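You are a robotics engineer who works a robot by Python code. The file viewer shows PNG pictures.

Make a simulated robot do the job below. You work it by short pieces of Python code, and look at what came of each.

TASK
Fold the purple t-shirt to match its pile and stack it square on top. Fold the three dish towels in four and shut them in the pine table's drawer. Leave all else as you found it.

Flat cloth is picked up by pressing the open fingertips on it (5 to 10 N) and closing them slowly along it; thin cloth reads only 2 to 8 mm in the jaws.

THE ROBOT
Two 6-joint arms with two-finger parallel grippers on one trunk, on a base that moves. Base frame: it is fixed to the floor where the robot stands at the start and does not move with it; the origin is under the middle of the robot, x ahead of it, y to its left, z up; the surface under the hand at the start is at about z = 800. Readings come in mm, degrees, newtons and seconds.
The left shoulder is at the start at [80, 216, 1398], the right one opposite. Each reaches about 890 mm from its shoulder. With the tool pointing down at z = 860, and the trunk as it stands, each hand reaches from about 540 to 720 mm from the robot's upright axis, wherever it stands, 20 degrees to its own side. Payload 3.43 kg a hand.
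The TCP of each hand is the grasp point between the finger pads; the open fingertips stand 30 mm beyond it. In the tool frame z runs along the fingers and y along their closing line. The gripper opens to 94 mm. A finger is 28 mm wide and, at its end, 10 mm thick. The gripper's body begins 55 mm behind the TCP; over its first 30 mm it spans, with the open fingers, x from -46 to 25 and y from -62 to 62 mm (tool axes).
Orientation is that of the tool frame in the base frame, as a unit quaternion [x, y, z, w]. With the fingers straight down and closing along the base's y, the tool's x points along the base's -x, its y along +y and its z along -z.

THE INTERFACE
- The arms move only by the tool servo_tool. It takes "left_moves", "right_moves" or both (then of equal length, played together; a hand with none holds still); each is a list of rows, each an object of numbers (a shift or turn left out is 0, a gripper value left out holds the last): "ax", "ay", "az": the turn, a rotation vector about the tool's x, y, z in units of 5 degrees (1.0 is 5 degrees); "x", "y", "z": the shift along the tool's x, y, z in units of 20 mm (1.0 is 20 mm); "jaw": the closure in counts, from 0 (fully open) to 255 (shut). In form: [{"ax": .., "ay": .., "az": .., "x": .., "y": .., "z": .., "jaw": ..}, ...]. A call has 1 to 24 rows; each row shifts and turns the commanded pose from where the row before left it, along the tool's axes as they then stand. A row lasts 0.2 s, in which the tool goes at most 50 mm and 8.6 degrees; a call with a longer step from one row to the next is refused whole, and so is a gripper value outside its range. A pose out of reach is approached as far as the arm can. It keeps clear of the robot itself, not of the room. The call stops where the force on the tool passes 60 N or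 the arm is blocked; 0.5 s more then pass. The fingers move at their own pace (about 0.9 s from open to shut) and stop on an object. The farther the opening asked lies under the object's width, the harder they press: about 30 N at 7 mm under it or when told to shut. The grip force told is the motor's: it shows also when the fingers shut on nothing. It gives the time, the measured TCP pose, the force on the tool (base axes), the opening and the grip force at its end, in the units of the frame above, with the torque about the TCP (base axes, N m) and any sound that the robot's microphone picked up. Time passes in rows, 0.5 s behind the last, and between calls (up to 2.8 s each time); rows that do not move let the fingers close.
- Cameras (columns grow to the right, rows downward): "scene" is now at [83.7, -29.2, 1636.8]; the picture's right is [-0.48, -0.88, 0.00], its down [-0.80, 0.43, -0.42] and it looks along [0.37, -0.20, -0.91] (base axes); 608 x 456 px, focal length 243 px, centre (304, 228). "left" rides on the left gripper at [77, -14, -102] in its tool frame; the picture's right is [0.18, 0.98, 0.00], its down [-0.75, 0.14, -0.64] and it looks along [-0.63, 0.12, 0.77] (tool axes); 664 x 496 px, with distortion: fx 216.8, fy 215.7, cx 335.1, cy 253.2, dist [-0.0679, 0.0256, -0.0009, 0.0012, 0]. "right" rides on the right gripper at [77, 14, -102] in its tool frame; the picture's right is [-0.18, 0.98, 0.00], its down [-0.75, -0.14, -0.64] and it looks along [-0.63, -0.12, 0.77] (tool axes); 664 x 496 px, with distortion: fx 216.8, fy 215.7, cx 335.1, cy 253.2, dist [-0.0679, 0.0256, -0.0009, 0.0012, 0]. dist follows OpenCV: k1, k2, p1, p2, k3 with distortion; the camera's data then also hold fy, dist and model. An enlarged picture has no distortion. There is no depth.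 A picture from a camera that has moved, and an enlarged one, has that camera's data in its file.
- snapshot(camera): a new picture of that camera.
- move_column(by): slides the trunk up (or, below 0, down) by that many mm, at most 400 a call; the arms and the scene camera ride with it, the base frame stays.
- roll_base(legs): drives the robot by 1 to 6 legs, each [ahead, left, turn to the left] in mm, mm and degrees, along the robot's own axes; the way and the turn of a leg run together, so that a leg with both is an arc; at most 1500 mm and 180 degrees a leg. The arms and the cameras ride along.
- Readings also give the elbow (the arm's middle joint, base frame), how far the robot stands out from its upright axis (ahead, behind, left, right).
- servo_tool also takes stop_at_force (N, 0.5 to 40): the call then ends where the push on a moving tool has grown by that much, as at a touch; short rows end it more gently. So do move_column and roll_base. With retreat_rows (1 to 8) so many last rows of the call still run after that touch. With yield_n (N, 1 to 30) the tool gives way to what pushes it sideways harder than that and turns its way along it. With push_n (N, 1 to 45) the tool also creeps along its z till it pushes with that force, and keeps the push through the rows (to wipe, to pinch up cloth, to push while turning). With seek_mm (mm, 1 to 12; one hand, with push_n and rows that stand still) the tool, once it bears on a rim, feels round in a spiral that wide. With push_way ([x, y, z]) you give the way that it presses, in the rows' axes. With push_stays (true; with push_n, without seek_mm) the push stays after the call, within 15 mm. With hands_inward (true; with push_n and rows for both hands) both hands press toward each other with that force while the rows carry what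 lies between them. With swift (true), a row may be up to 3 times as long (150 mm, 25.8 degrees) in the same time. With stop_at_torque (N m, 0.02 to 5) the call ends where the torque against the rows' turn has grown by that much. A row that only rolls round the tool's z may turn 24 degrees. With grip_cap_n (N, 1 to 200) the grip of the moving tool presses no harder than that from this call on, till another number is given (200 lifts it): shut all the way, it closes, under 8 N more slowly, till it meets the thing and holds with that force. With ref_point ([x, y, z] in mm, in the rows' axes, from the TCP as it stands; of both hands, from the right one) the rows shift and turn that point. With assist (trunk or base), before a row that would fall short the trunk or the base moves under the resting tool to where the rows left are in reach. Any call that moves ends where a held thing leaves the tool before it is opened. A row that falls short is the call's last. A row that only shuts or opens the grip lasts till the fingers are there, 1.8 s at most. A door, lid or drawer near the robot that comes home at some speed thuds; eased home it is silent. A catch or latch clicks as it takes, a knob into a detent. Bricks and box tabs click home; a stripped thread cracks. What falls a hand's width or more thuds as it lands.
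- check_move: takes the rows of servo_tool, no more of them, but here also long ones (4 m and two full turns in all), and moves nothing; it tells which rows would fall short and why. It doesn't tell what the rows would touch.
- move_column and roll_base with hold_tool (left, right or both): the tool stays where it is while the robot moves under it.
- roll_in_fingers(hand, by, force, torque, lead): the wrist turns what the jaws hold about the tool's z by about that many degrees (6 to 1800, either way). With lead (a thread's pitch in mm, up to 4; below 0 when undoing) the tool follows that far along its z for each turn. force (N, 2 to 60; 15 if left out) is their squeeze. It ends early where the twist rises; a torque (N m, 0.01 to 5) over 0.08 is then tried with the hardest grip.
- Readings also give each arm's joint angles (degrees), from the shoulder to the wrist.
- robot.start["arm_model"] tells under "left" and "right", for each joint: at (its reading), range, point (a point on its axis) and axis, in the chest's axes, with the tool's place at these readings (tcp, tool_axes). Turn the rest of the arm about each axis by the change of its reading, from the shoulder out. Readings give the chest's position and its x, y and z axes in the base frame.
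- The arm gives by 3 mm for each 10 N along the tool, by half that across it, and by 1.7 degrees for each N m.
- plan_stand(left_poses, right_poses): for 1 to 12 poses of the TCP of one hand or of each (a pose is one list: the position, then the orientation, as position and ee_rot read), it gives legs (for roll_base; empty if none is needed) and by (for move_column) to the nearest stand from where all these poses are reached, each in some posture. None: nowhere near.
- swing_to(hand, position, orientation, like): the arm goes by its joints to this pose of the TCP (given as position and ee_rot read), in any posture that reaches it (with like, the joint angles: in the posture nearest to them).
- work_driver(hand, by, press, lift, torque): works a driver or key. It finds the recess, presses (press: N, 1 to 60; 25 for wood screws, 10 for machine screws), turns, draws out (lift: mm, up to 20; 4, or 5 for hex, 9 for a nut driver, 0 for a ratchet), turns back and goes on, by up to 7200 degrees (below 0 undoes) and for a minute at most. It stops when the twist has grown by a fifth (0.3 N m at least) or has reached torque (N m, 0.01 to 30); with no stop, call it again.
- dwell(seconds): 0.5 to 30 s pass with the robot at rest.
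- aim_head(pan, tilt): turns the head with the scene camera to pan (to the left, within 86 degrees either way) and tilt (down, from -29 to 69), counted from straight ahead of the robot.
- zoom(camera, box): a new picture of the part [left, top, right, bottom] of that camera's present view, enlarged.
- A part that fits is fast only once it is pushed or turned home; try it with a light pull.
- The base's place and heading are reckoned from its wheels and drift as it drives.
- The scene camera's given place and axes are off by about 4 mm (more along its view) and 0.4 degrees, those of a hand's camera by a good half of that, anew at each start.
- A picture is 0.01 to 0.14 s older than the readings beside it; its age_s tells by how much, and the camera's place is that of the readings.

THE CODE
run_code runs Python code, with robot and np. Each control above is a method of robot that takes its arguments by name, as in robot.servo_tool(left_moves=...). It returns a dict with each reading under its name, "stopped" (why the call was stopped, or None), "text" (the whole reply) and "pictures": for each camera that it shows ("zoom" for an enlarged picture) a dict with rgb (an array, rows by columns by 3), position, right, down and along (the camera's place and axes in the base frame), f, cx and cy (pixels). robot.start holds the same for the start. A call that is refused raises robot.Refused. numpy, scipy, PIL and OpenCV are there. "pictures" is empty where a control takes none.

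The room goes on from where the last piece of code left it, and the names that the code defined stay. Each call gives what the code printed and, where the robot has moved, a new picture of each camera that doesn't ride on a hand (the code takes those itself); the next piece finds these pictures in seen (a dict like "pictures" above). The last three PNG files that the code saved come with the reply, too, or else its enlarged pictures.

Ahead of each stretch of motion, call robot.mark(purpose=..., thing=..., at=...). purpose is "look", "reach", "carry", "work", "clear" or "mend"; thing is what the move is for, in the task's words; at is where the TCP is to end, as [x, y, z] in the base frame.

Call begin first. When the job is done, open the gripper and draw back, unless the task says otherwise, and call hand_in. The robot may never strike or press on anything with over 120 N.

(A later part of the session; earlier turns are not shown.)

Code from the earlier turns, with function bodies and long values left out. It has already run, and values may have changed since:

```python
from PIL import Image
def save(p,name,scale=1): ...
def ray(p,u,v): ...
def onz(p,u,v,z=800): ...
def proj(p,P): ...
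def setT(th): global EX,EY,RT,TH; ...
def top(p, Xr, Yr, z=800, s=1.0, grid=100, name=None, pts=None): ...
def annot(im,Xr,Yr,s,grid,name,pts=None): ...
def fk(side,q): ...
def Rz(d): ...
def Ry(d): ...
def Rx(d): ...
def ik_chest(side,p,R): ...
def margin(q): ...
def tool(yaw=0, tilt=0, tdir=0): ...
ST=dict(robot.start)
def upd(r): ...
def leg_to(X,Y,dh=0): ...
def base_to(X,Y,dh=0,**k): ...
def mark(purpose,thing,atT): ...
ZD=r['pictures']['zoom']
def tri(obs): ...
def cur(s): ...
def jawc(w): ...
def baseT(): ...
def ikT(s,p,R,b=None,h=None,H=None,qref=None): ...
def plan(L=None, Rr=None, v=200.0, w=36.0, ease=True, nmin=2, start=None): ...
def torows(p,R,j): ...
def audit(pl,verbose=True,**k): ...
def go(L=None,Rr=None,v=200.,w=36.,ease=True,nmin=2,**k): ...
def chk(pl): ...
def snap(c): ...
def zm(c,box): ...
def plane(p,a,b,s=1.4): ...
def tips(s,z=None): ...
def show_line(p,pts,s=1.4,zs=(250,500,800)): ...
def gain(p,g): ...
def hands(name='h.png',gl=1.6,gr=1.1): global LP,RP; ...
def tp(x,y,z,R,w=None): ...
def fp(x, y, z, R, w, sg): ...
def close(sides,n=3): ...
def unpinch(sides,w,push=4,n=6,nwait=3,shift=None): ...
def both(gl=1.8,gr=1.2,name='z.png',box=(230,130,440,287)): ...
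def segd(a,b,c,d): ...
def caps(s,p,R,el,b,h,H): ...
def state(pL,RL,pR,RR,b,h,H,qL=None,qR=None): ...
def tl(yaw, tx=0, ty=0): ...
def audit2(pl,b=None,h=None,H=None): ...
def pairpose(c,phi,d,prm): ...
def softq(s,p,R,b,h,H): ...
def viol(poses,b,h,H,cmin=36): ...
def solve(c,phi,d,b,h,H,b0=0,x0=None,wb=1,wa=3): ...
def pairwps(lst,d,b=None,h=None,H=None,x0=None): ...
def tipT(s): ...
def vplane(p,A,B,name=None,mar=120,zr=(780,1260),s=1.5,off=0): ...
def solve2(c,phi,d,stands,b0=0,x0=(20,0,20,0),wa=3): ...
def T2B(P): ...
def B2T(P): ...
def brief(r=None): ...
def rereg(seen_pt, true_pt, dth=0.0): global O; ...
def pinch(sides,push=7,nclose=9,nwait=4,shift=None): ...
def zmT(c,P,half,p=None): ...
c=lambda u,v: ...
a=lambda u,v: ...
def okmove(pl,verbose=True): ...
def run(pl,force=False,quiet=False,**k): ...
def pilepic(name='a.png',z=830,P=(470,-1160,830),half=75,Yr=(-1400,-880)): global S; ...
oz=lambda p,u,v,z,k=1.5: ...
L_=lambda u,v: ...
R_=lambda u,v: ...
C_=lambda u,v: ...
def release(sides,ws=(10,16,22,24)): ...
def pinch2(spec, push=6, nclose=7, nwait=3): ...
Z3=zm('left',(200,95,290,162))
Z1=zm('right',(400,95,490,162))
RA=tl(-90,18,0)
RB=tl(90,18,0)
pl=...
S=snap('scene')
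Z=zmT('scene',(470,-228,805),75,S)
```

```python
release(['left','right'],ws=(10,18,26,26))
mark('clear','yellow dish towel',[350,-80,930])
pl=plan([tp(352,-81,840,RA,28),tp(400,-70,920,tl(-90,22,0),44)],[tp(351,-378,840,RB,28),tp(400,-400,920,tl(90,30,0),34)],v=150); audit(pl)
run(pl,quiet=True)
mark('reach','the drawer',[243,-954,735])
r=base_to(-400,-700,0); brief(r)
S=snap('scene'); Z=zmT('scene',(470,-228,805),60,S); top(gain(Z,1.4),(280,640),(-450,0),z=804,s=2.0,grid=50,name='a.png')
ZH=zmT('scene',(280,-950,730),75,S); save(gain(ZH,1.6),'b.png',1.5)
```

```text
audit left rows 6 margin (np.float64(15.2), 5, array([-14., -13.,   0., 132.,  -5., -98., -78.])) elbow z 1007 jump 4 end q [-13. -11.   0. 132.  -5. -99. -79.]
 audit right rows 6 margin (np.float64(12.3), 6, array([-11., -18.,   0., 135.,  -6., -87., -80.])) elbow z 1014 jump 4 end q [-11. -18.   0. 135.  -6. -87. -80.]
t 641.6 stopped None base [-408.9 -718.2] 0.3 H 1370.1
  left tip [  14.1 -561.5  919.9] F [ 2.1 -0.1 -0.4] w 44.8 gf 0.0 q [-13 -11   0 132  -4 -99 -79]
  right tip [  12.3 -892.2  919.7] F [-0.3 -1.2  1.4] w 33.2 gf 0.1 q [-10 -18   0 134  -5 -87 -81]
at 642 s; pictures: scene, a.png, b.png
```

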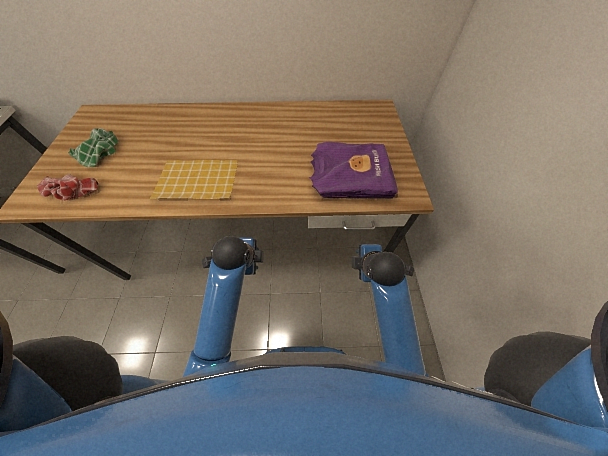

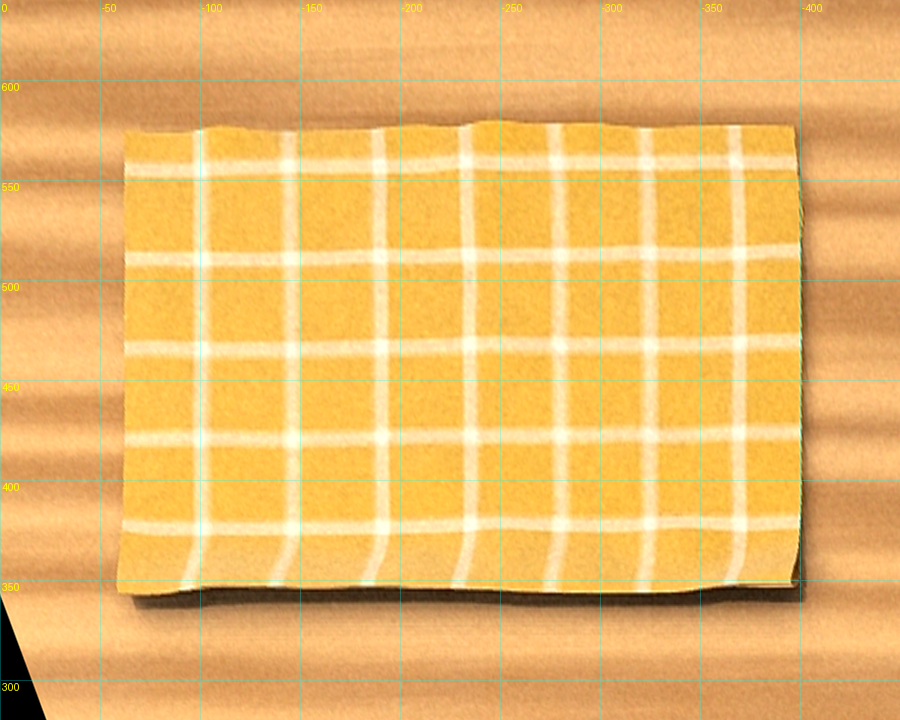

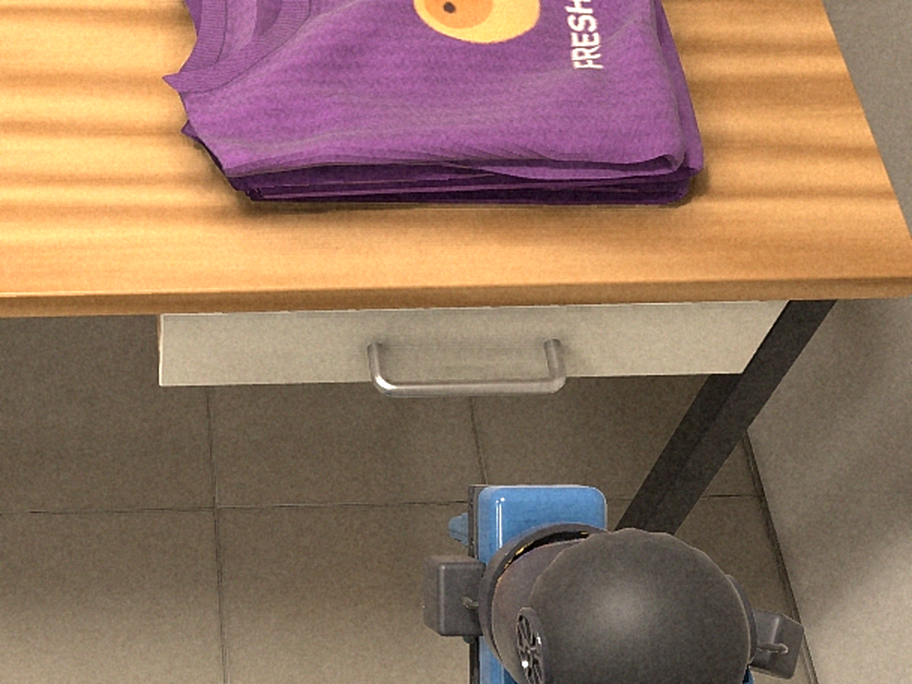

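```python
print(brief())
S=snap('scene'); save(S,'s.png',2)
```

```text
t 641.6 stopped None base [-408.9 -718.2] 0.3 H 1370.1
  left tip [  14.1 -561.5  919.9] F [ 2.1 -0.1 -0.4] w 44.8 gf 0.0 q [-13 -11   0 132  -4 -99 -79]
  right tip [  12.3 -892.2  919.7] F [-0.3 -1.2  1.4] w 33.2 gf 0.1 q [-10 -18   0 134  -5 -87 -81]
None
at 642 s; pictures: s.png
```

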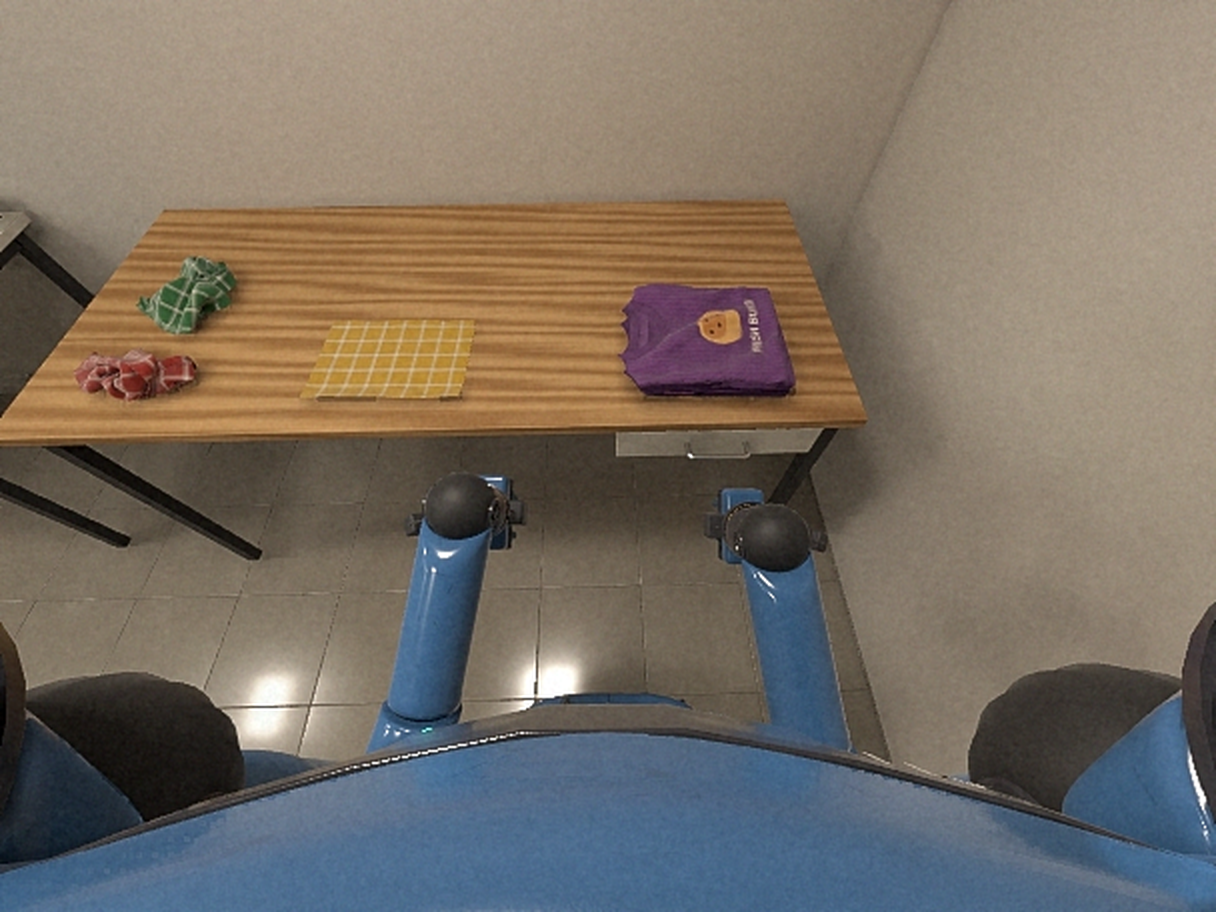

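```python
ZH=zm('scene',(296,196,432,248)) if False else zmT('scene',(260,-954,730),60,S)
save(ZH,'zh.png',1.5)
RP=snap('right'); ZR=zmT('right',(260,-954,730),70,RP); save(gain(ZR,1.2),'zr.png',1.5)
LP=snap('left'); ZL=zmT('left',(260,-954,730),70,LP); save(gain(ZL,1.8),'zl.png',1.5)
```

```text
at 642 s; pictures: zh.png, zr.png, zl.png
```

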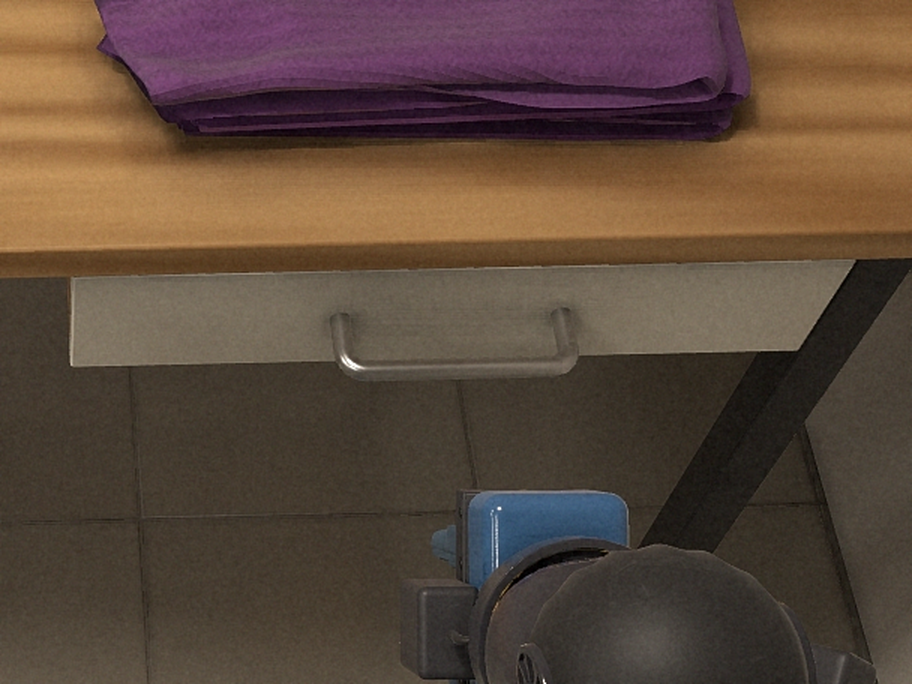

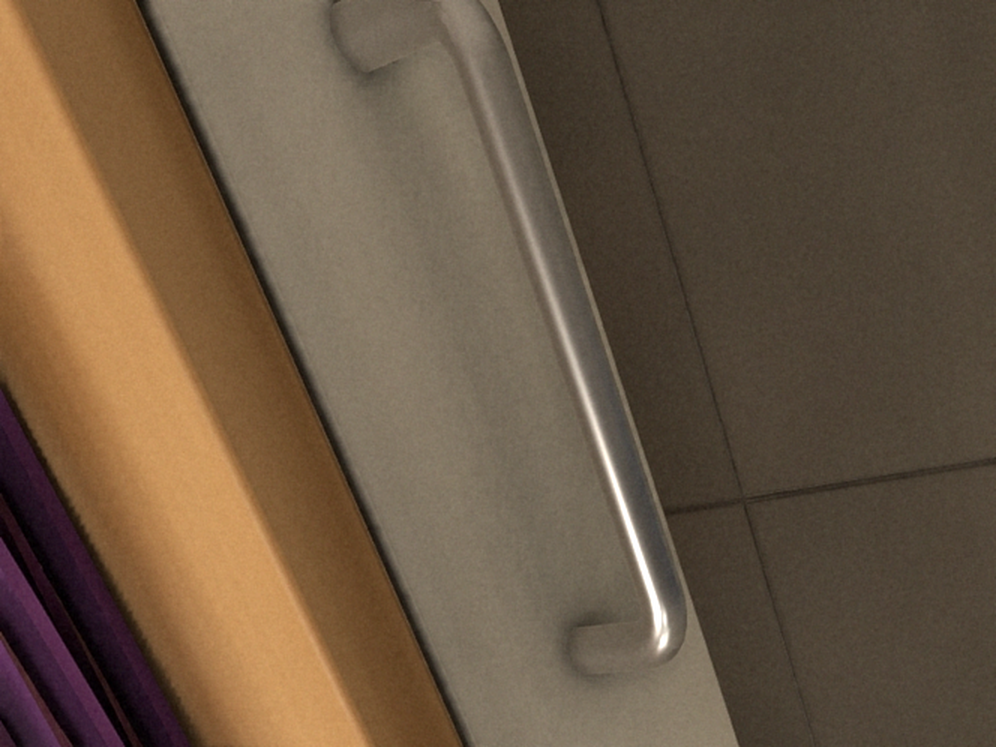

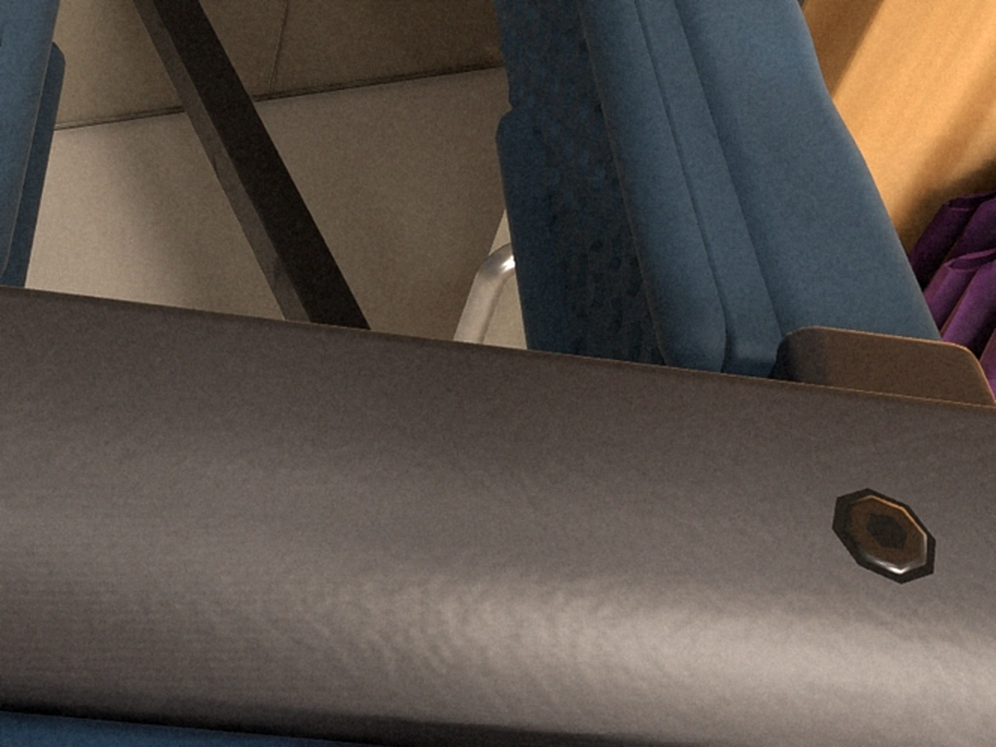

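```python
k=1.5
for a,b in [((349,368),(660,648)),((567,364),(470,22)),((340,318),(580,648)),((560,313),(352,30))]:
    print(tri([(ZH,a[0]/k,a[1]/k),(ZR,b[0]/k,b[1]/k)]))
print(oz(ZH,100,249,800),oz(ZH,880,232,800))
print(oz(ZR,60,125,800),oz(ZR,330,690,800))
print(oz(ZH,72,365,680),oz(ZH,800,350,680))
print({k:v for k,v in ST.items() if 'stands' in k or 'trunk' in k})
```

```text
(array([ 247.1, -891.6,  723.2]), [1.1, 1.1])
(array([  257.7, -1018.6,   709.8]), [2.8, 2.8])
(array([ 286.5, -890.8,  715. ]), [1.1, 1.1])
(array([  296.7, -1022.9,   706.8]), [0.5, 0.5])
[ 276. -749.  800.] [  289. -1174.   800.]
[  280. -1010.   800.] [ 278. -906.  800.]
[ 276. -736.  680.] [  289. -1173.   680.]
{'trunk travel left (down, up)': [-702.0, 138.0], 'stands out': [450.0, 410.0, 380.0, 380.0]}
at 642 s; pictures: none, as the robot has not moved
```

```python
top(S,(150,1150),(-1350,650),800,0.6,100,'t.png')
Z1=zmT('scene',(283,-1250,800),40,S); Z2=zmT('scene',(283,300,800),40,S); Z3=zmT('scene',(283,-400,800),40,S)
Image.fromarray(np.hstack([Z2['rgb'],Z3['rgb'],Z1['rgb']])).save('z.png')
```

```text
at 642 s; pictures: t.png, z.png
```

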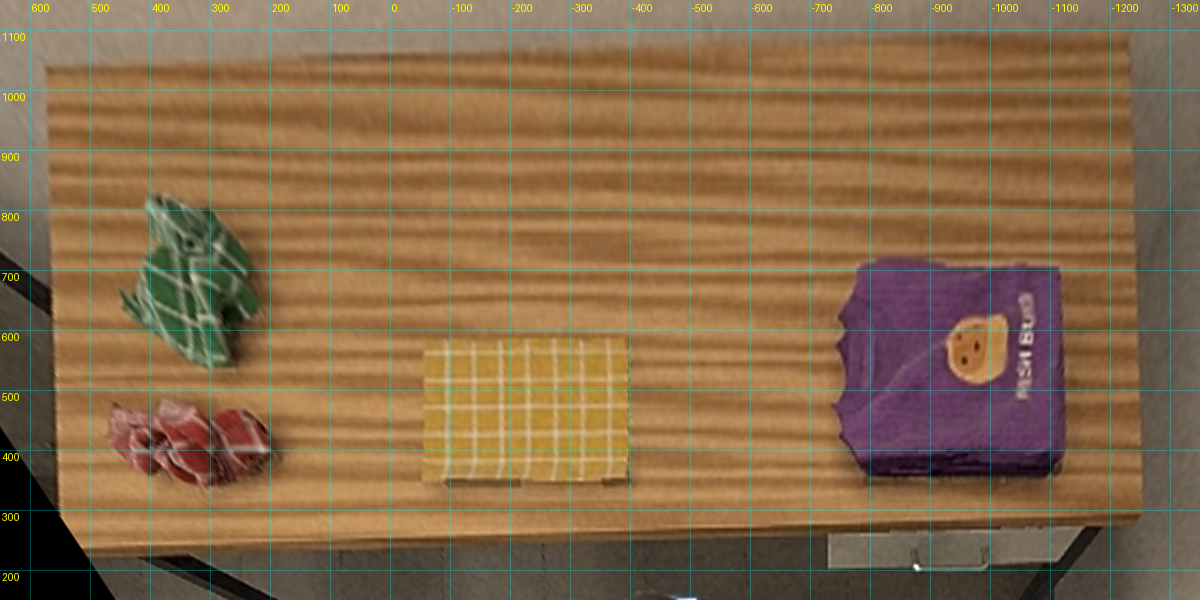

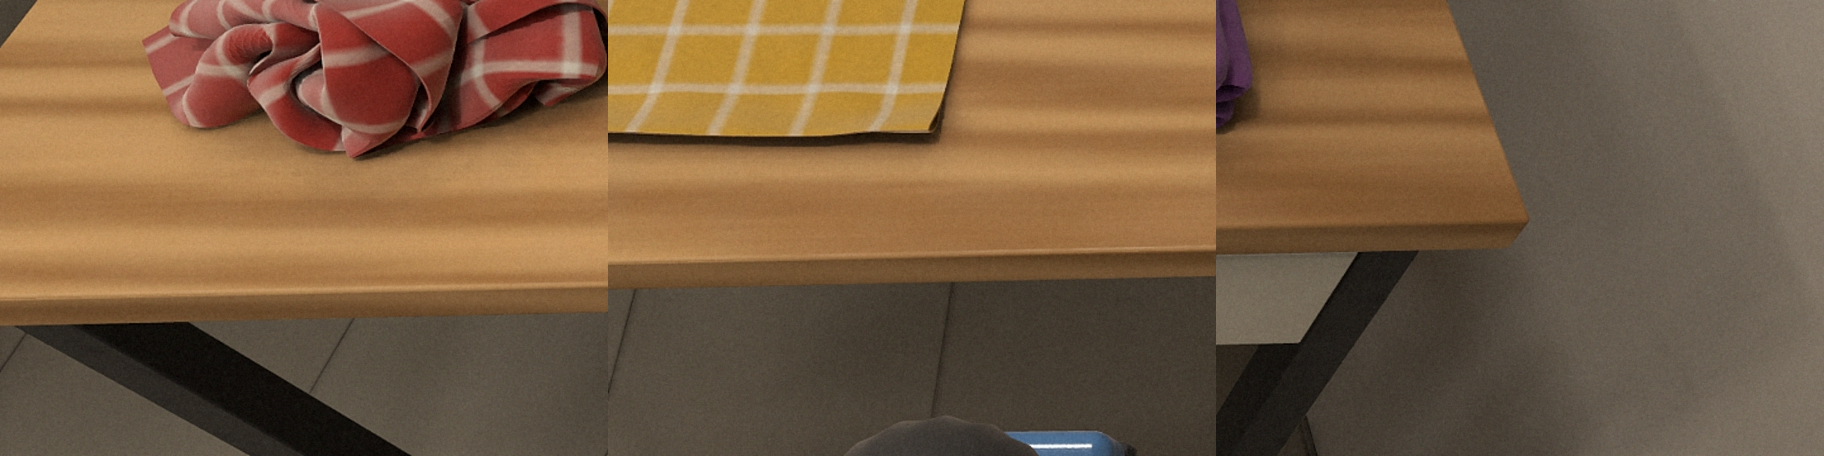

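```python
a=oz(Z2,10,296,800,1); b=oz(Z3,300,253,800,1); c=oz(Z1,312,220,800,1); print(a,b,c)
dth=np.degrees(np.arctan2(c[0]-a[0],a[1]-c[1])); print(dth)
rereg(c[:2],(283,-1252),dth)
print(oz(Z2,10,296,800,1),oz(Z3,300,253,800,1),oz(Z1,312,220,800,1)); brief()
for a,b in [((349,368),(660,648)),((567,364),(470,22)),((340,318),(580,648)),((560,313),(352,30))]:
    print(tri([(ZH,a[0]/k,a[1]/k),(ZR,b[0]/k,b[1]/k)]))
print(oz(ZR,60,125,800),oz(ZR,330,690,800))
for z in (715,720,725): print(z,oz(ZH,455,371,z),oz(ZR,570,340,z))
```

```text
[240. 437. 800.] [ 267. -397.  800.] [  292. -1255.   800.]
1.7603091305793068
[283. 440. 800.] [ 284. -394.  800.] [  283. -1252.   800.]
t 641.6 stopped None base [-401.1 -693.9] -1.5 H 1370.1
  left tip [  26.6 -550.3  919.9] F [ 2.  -0.2 -0.4] w 44.8 gf 0.0 q [-13 -11   0 132  -4 -99 -79]
  right tip [  14.6 -880.7  919.7] F [-0.4 -1.1  1.4] w 33.2 gf 0.1 q [-10 -18   0 134  -5 -87 -81]
(array([ 249.3, -887.4,  723.2]), [1.1, 1.1])
(array([  256. , -1014.6,   709.8]), [2.8, 2.8])
(array([ 288.7, -887.8,  715. ]), [1.1, 1.1])
(array([  294.9, -1020.1,   706.8]), [0.5, 0.5])
[  278. -1007.   800.] [ 280. -903.  800.]
715 [ 252. -950.  715.] [ 251. -954.  715.]
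720 [ 249. -949.  720.] [ 246. -954.  720.]
725 [ 246. -948.  725.] [ 241. -954.  725.]
at 642 s; pictures: none, as the robot has not moved
```

```python
b,h=baseT(); qR=np.array(ST['right_joint angles'])
for lean in (35,45,55):
  R=tl(90,lean,0)
  for bx in (-401,-450):
    out=[]
    for X in (250,150,50,-50,-100):
        tip=np.array([X,-952,718])+15*R[:,2]; p=tip-30*R[:,2]
        q,el=ikT('right',p,R,np.array([bx,b[1]]),h,1370,qR)
        out.append(None if q is None else (round(margin(q)),q.round().astype(int).tolist()))
    print(lean,bx,out)
```

```text
35 -401 [(27, [4, 22, 0, 47, 5, -34, -99]), (54, [5, 3, 0, 74, 6, -42, -100]), (53, [8, -13, 0, 90, 8, -42, -103]), (38, [14, -28, 0, 100, 14, -39, -113]), (32, [20, -34, 0, 103, 21, -37, -125])]
35 -450 [None, (43, [4, 11, 0, 63, 5, -39, -99]), (60, [6, -6, 0, 83, 7, -42, -101]), (45, [10, -21, 0, 95, 10, -41, -107]), (38, [14, -28, 0, 100, 14, -39, -113])]
45 -401 [(28, [4, 18, 0, 48, 11, -21, -104]), (52, [6, -1, 0, 72, 11, -28, -105]), (50, [9, -16, 0, 87, 16, -27, -112]), (36, [17, -30, 0, 96, 31, -26, -132]), (18, [28, -36, 0, 98, 46, -29, -154])]
45 -450 [None, (42, [5, 8, 0, 62, 10, -26, -104]), (57, [7, -9, 0, 81, 13, -28, -107]), (43, [12, -23, 0, 92, 22, -26, -119]), (36, [17, -30, 0, 96, 31, -26, -132])]
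55 -401 [(23, [4, 17, 0, 43, 42, -7, -136]), (48, [6, -2, 0, 68, 30, -13, -123]), (33, [10, -17, 0, 82, 43, -14, -139]), (-2, [21, -30, 0, 89, 71, -20, -174]), (31, [40, -35, 0, 91, -103, 34, -11])]
55 -450 [None, (38, [5, 6, 0, 58, 30, -11, -123]), (43, [8, -10, 0, 76, 34, -14, -129]), (17, [14, -24, 0, 86, 57, -15, -155]), (-2, [21, -30, 0, 89, 71, -20, -174])]
at 642 s; pictures: none, as the robot has not moved
```

```python
RD=tl(90,40,0); bar=np.array([250,-952,718.])
mark('reach','the drawer',bar-15*RD[:,2])
t0=bar-35*RD[:,2]
r=go(None,[tp(150,-940,835,tl(90,37,0),33),tp(*t0,RD,32)],v=220)
RP=snap('right'); save(gain(RP,1.2),'r.png',1.5)
ZR2=zmT('right',bar,110,RP); save(gain(ZR2,1.2),'zr.png',1.5)
```

```text
t 643.6 stopped None base [-401.3 -694.2] -1.5 H 1370.1
  left tip [  25.9 -551.2  920.2] F [ 1.5 -1.  -1.1] w 44.8 gf 0.0 q [-13 -11   0 132  -4 -99 -79]
  right tip [ 227.  -953.2  744.9] F [-0.6 -0.8  2.9] w 33.2 gf 0.1 q [  4  10   0  70   6 -40 -99]
  err right [-0.4 -1.3  0.1] 0.2
at 644 s; pictures: scene, r.png, zr.png
```

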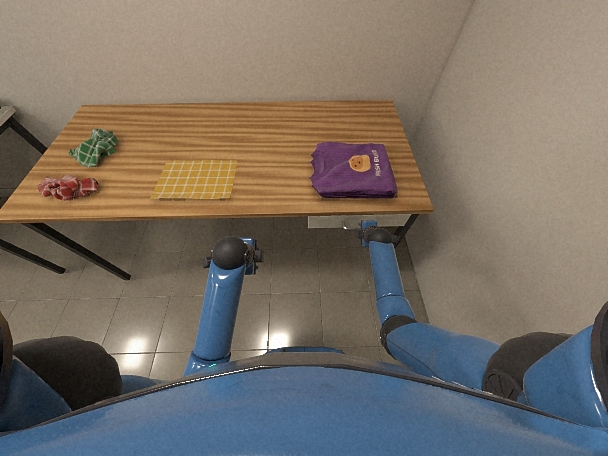

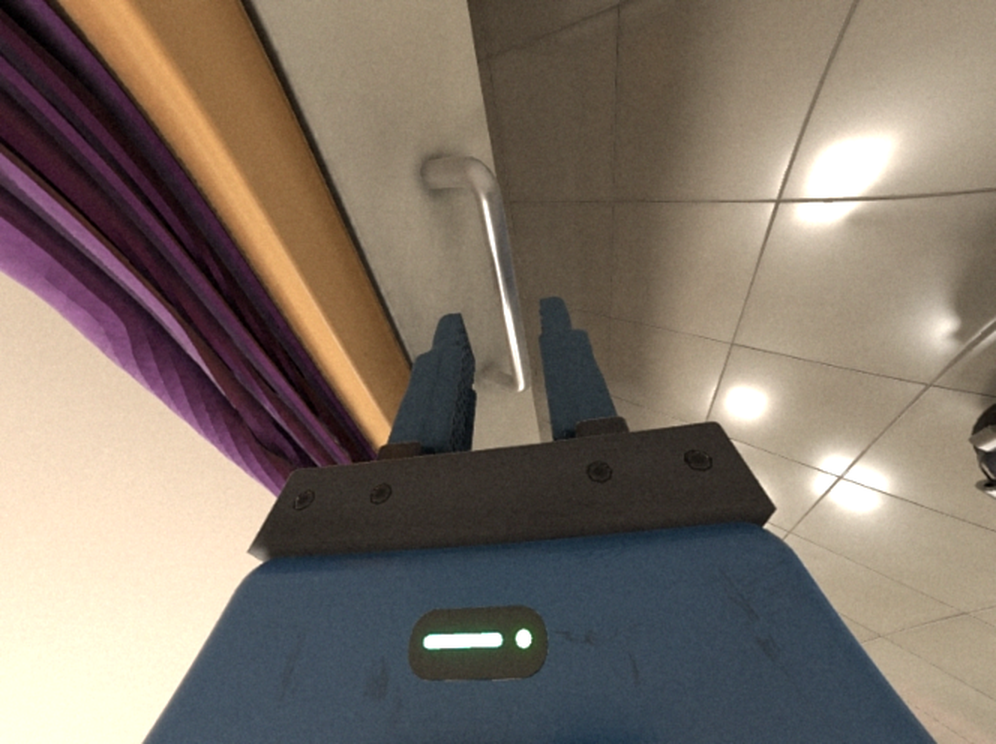

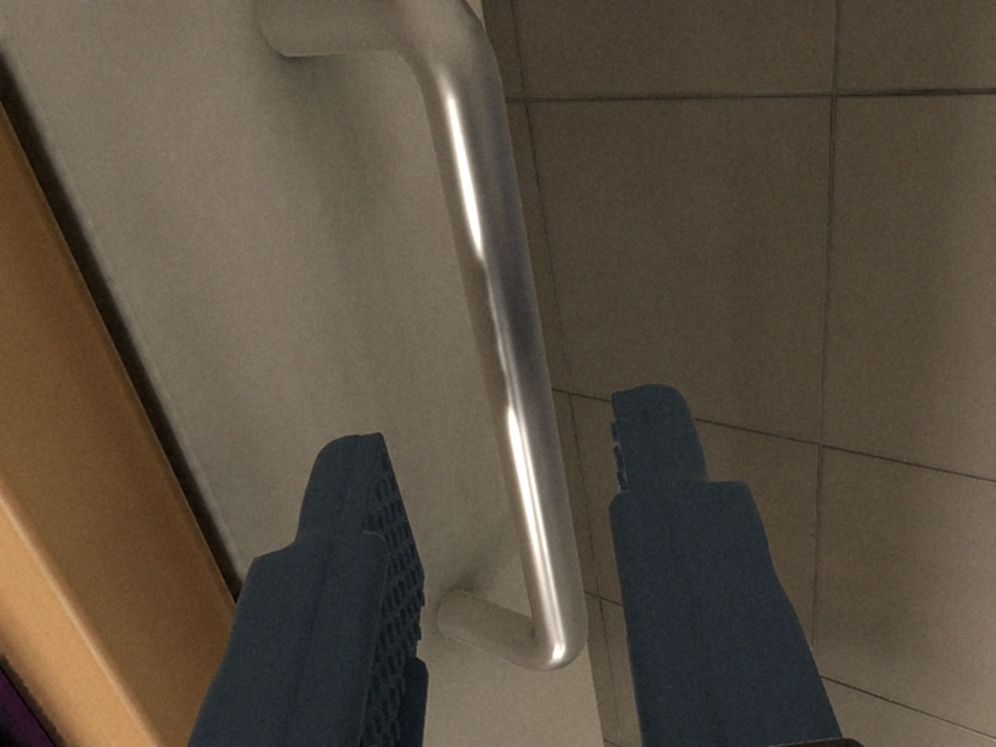

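```python
k=1.5
print(tri([(ZR,660/k,648/k),(ZR2,556/k,646/k)]), tri([(ZR,470/k,22/k),(RP,482/k,178/k)]))
print(tri([(ZR,580/k,648/k),(ZR2,448/k,613/k)]), tri([(ZR,352/k,30/k),(RP,430/k,172/k)]))
print(tri([(ZH,349/k,368/k),(ZR2,556/k,646/k)]), tri([(ZH,567/k,364/k),(RP,482/k,178/k)]))
for P in ([250,-952,718],[250,-952,722],[247,-952,722],[250,-990,722],[250,-900,722]): print(P,(proj(ZR2,T2B(np.array([P],float)))*k).round(),(proj(ZR,T2B(np.array([P],float)))*k).round())
```

```text
(array([ 249.9, -886.3,  719.6]), [1.3, 1.3]) (array([  246.6, -1010.8,   717.7]), [0.7, 0.7])
(array([ 278. , -889.1,  723.7]), [0.3, 0.3]) (array([  276. , -1016.4,   722.9]), [0.2, 0.2])
(array([ 249.6, -888. ,  720.7]), [2.0, 2.0]) (array([  249. , -1012. ,   719.6]), [2.8, 2.8])
[250, -952, 718] [[502. 385.]] [[568. 353.]]
[250, -952, 722] [[488. 394.]] [[556. 356.]]
[247, -952, 722] [[500. 397.]] [[565. 354.]]
[250, -990, 722] [[442. 181.]] [[485. 153.]]
[250, -900, 722] [[534. 608.]] [[639. 593.]]
at 644 s; pictures: none, as the robot has not moved
```

```python
bar=np.array([247.5,-951,720.])
t1=bar+15*RD[:,2]
r=go(None,[tp(*(bar-5*RD[:,2]),RD,29),tp(*t1,RD,23)],v=80)
r=close(['right'],2)
RP=snap('right'); save(gain(zmT('right',bar,110,RP),1.2),'zr.png',1.2)
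```

```text
t 645.0 stopped None base [-401.3 -694.2] -1.5 H 1370.1
  left tip [  25.8 -551.3  920.3] F [ 1.5 -1.1 -0.9] w 44.8 gf 0.0 q [-13 -11   0 132  -4 -99 -79]
  right tip [ 256.5 -951.   709. ] F [-1.  -0.4  1.8] w 22.0 gf 0.1 q [   4   18    0   50    7  -28 -100]
  err right [-0.9 -0.   0.3] 0.6
t 647.0 stopped None base [-401.4 -694.2] -1.5 H 1370.1
  left tip [  25.7 -551.2  920.4] F [ 1.4 -1.2 -0.8] w 44.8 gf 0.0 q [-13 -11   0 132  -4 -99 -79]
  right tip [ 256.3 -951.   708.4] F [-3.4 -0.6  1.9] w 11.9 gf 30.4 q [   4   18    0   50    7  -29 -100]
at 647 s; pictures: scene, zr.png
```

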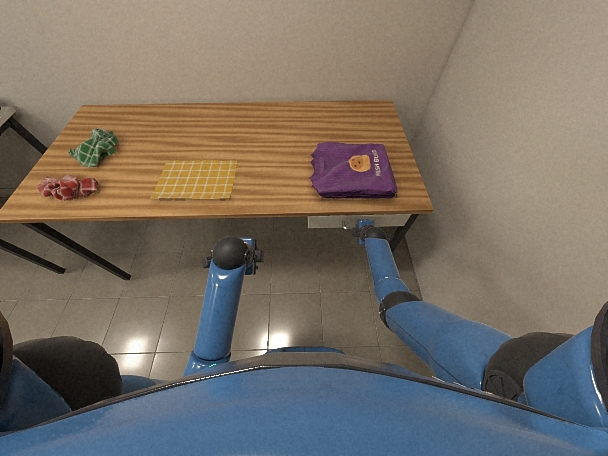

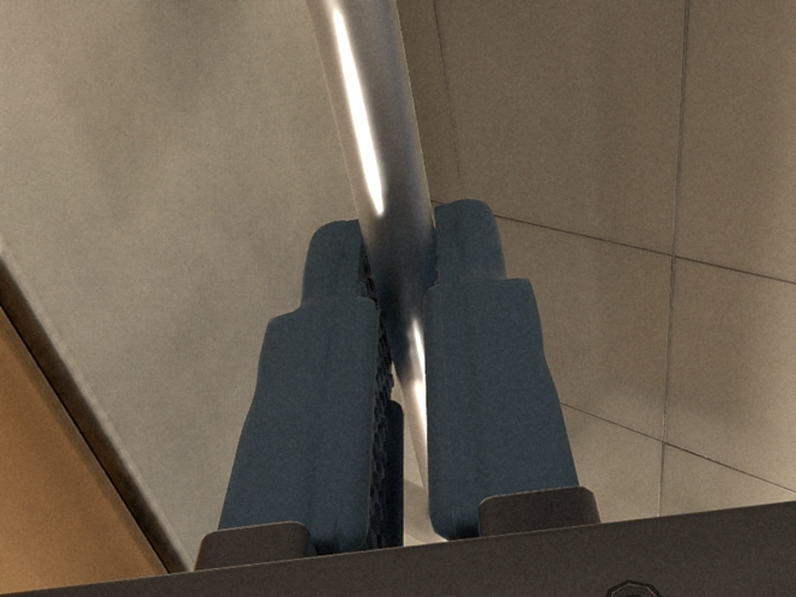

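```python
p0,R_=cur('right')
mark('work','the drawer',p0+[-300,0,0])
r=go(None,[(p0+[-170,0,0],RD)],v=110)
S=snap('scene'); save(zmT('scene',(150,-954,730),90,S),'z.png',1.5)
```

```text
t 649.1 stopped None base [-401.3 -694.2] -1.5 H 1370.1
  left tip [  26.8 -551.2  919.9] F [ 0.4 -0.1 -0.2] w 44.8 gf 0.1 q [-13 -11   0 132  -4 -99 -79]
  right tip [  92.9 -949.6  708.7] F [7.4 2.6 1.3] w 11.9 gf 30.0 q [   7  -10    0   85   10  -35 -104]
  err right [6.6 1.3 0.3] 0.4
at 649 s; pictures: scene, z.png
```

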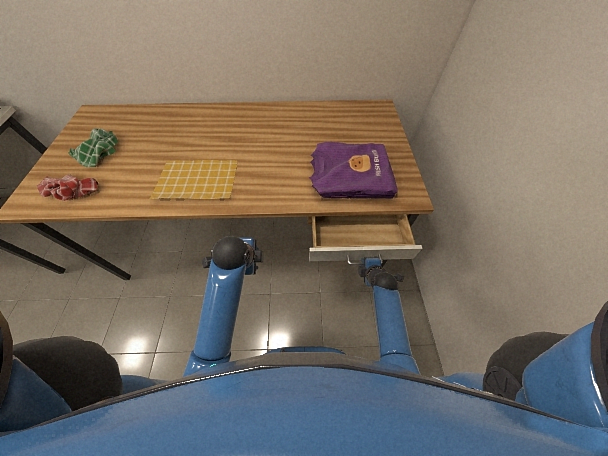

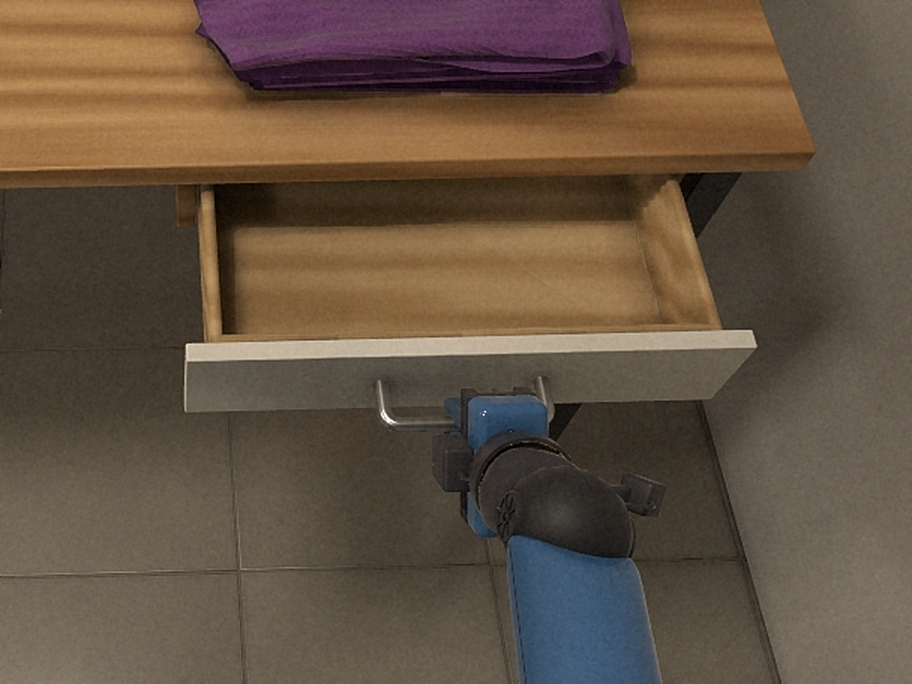

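```python
p1,_=cur('right')
r=go(None,[(np.array([p0[0]-320,p0[1]+2,p0[2]]),RD)],v=60,stop_at_force=14)
S=snap('scene'); ZD=zmT('scene',(120,-954,730),90,S); save(ZD,'z.png',1.5)
```

```text
CHECK: right hand would fall short: row 15 (row 15: the arm would meet the robot's body; short by 5.0 mm and 0.0 degrees; the last pose is in reach with the trunk moved by 50.0 mm; with assist the robot looks for a place from which the rows are in reach)
Traceback (most recent call last):
  File "code213", line 2, in <module>
    r=go(None,[(np.array([p0[0]-320,p0[1]+2,p0[2]]),RD)],v=60,stop_at_force=14)
  File "code11", line 69, in go
    def go(L=None,Rr=None,v=200.,w=36.,ease=True,nmin=2,**k): return run(plan(L,Rr,v,w,ease,nmin),**k)
                                                                     ~~~^^^^^^^^^^^^^^^^^^^^^^^^^^^^^^
  File "code151", line 9, in run
    if not okmove(pl) and not force: raise Exception('check_move failed')
                                     ^^^^^^^^^^^^^^^^^^^^^^^^^^^^^^^^^^^^
Exception: check_move failed
at 649 s; pictures: scene
```

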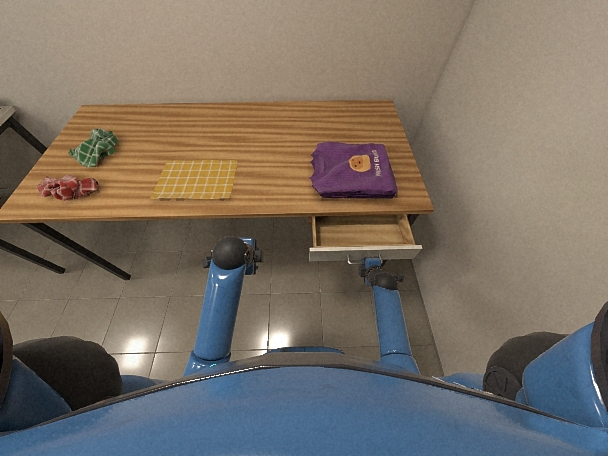

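```python
r=go(None,[(np.array([p0[0]-305,p0[1]+2,p0[2]]),RD)],v=60,stop_at_force=14)
S=snap('scene'); ZD=zmT('scene',(120,-954,730),90,S); save(ZD,'z.png',1.5)
```

```text
t 655.2 stopped None base [-401.3 -694.2] -1.5 H 1370.1
  left tip [  27.  -551.1  919.7] F [ 0.4 -0.2 -0.2] w 44.8 gf 0.0 q [-13 -11   0 132  -4 -99 -79]
  right tip [ -48.8 -948.3  709. ] F [ 8.9  4.6 -1.5] w 11.9 gf 29.6 q [  15  -30    0   99   21  -32 -121]
  err right [0.1 0.6 0.7] 0.2
at 655 s; pictures: scene, z.png
```

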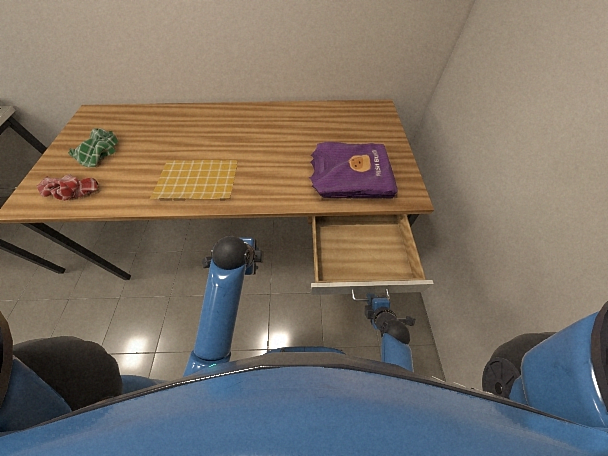

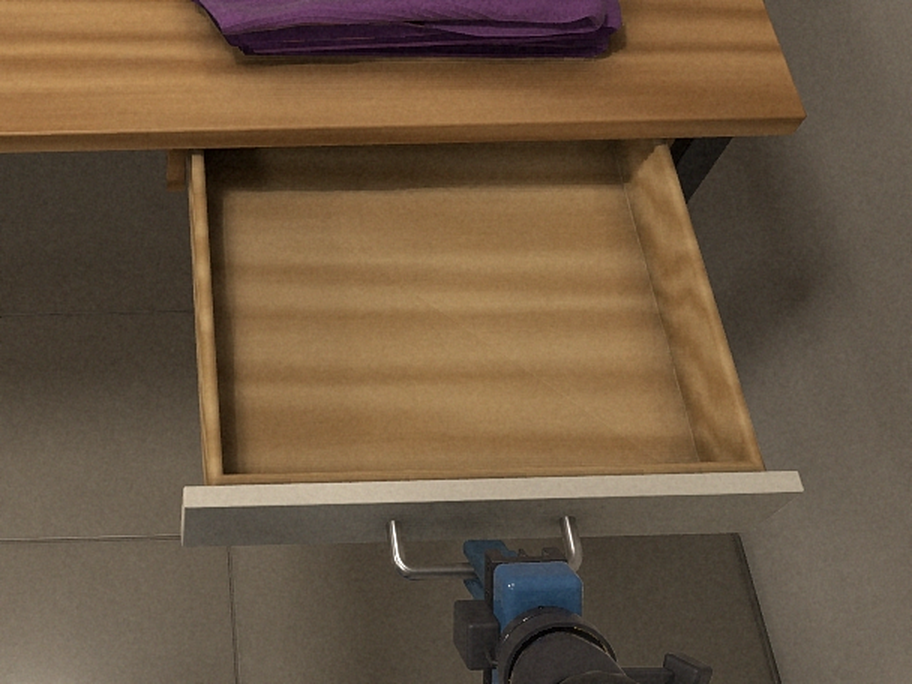

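```python
b,h=baseT()
mark('work','the drawer',cur('right')[0]+[-70,0,0])
r=base_to(b[0]-70,b[1]+0.5,h,stop_at_force=14); brief(r)
S=snap('scene'); ZD=zmT('scene',(100,-954,730),90,S); save(ZD,'z.png',1.5)
```

```text
t 657.5 stopped stopped in leg 1: the force on the tool changed by as much as was asked; the commanded pose now lies on the row's line, as far along as the tool got base [-414.  -693.4] -1.6 H 1370.1
  left tip [   9.9 -550.5  920.2] F [ 1.1  0.  -1. ] w 44.8 gf 0.0 q [-13 -11   0 131  -4 -99 -79]
  right tip [ -65.1 -948.3  710.4] F [-0.5  0.7  2.7] w 11.9 gf 30.0 q [  15  -31    0   99   21  -32 -121]
  > stopped in leg 1: the force on the tool changed by as much as was asked; the commanded pose now lies on the row's line, as far along as the tool got
at 657 s; pictures: scene, z.png
```

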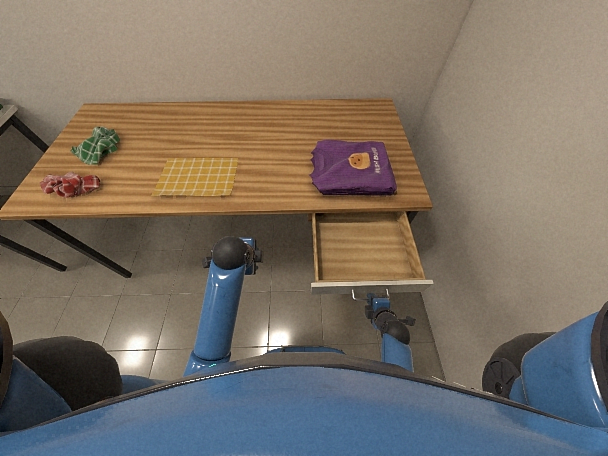

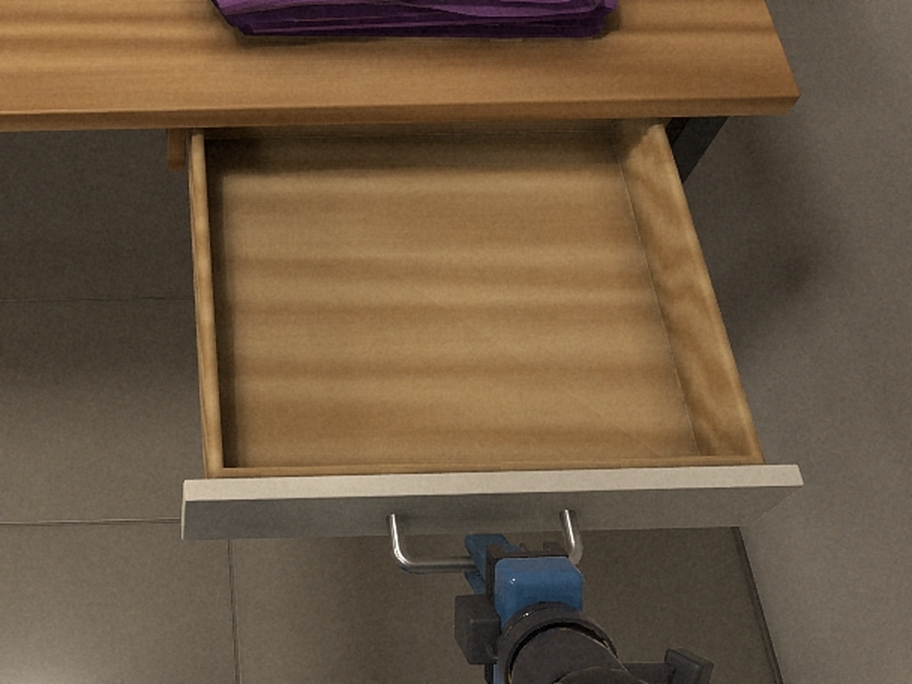

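```python
ZD2=zmT('scene',(300,-1130,720),40,S); save(gain(ZD2,1.5),'z.png',1.5)
for z in (750,760,770):
    print(z,'L',oz(ZD,204,130,z),oz(ZD,222,468,z),'R',oz(ZD,655,125,z),oz(ZD,752,457,z),'front',oz(ZD,184,481,z),oz(ZD,798,465,z),oz(ZD,184,501,z))
for z in (670,680,690,700):
    print(z,'floor R',oz(ZD,620,135,z),oz(ZD,697,455,z),'back',oz(ZD,400,135,z),'panel bottom',oz(ZD,183,540,z))
print(oz(ZD,100,114,800),oz(ZD,797,97,800))
LP=snap('left'); save(gain(LP,1.7),'l.png',1.5)
```

```text
750 L [ 297. -762.  750.] [  -6. -759.  750.] R [  292. -1151.   750.] [   -8. -1149.   750.] front [ -15. -731.  750.] [  -14. -1181.   750.] [ -30. -731.  750.]
760 L [ 290. -761.  760.] [  -9. -759.  760.] R [  285. -1146.   760.] [  -11. -1144.   760.] front [ -18. -731.  760.] [  -18. -1175.   760.] [ -33. -730.  760.]
770 L [ 283. -760.  770.] [ -13. -758.  770.] R [  278. -1141.   770.] [  -15. -1139.   770.] front [ -22. -730.  770.] [  -21. -1170.   770.] [ -36. -730.  770.]
670 floor R [  337. -1157.   670.] [   24. -1147.   670.] back [ 343. -951.  670.] panel bottom [ -34. -732.  670.]
680 floor R [  330. -1152.   680.] [   20. -1142.   680.] back [ 336. -948.  680.] panel bottom [ -37. -731.  680.]
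690 floor R [  324. -1148.   690.] [   17. -1138.   690.] back [ 329. -946.  690.] panel bottom [ -40. -731.  690.]
700 floor R [  317. -1143.   700.] [   13. -1133.   700.] back [ 322. -943.  700.] panel bottom [ -43. -731.  700.]
[ 280. -674.  800.] [  282. -1249.   800.]
at 657 s; pictures: z.png, l.png
```

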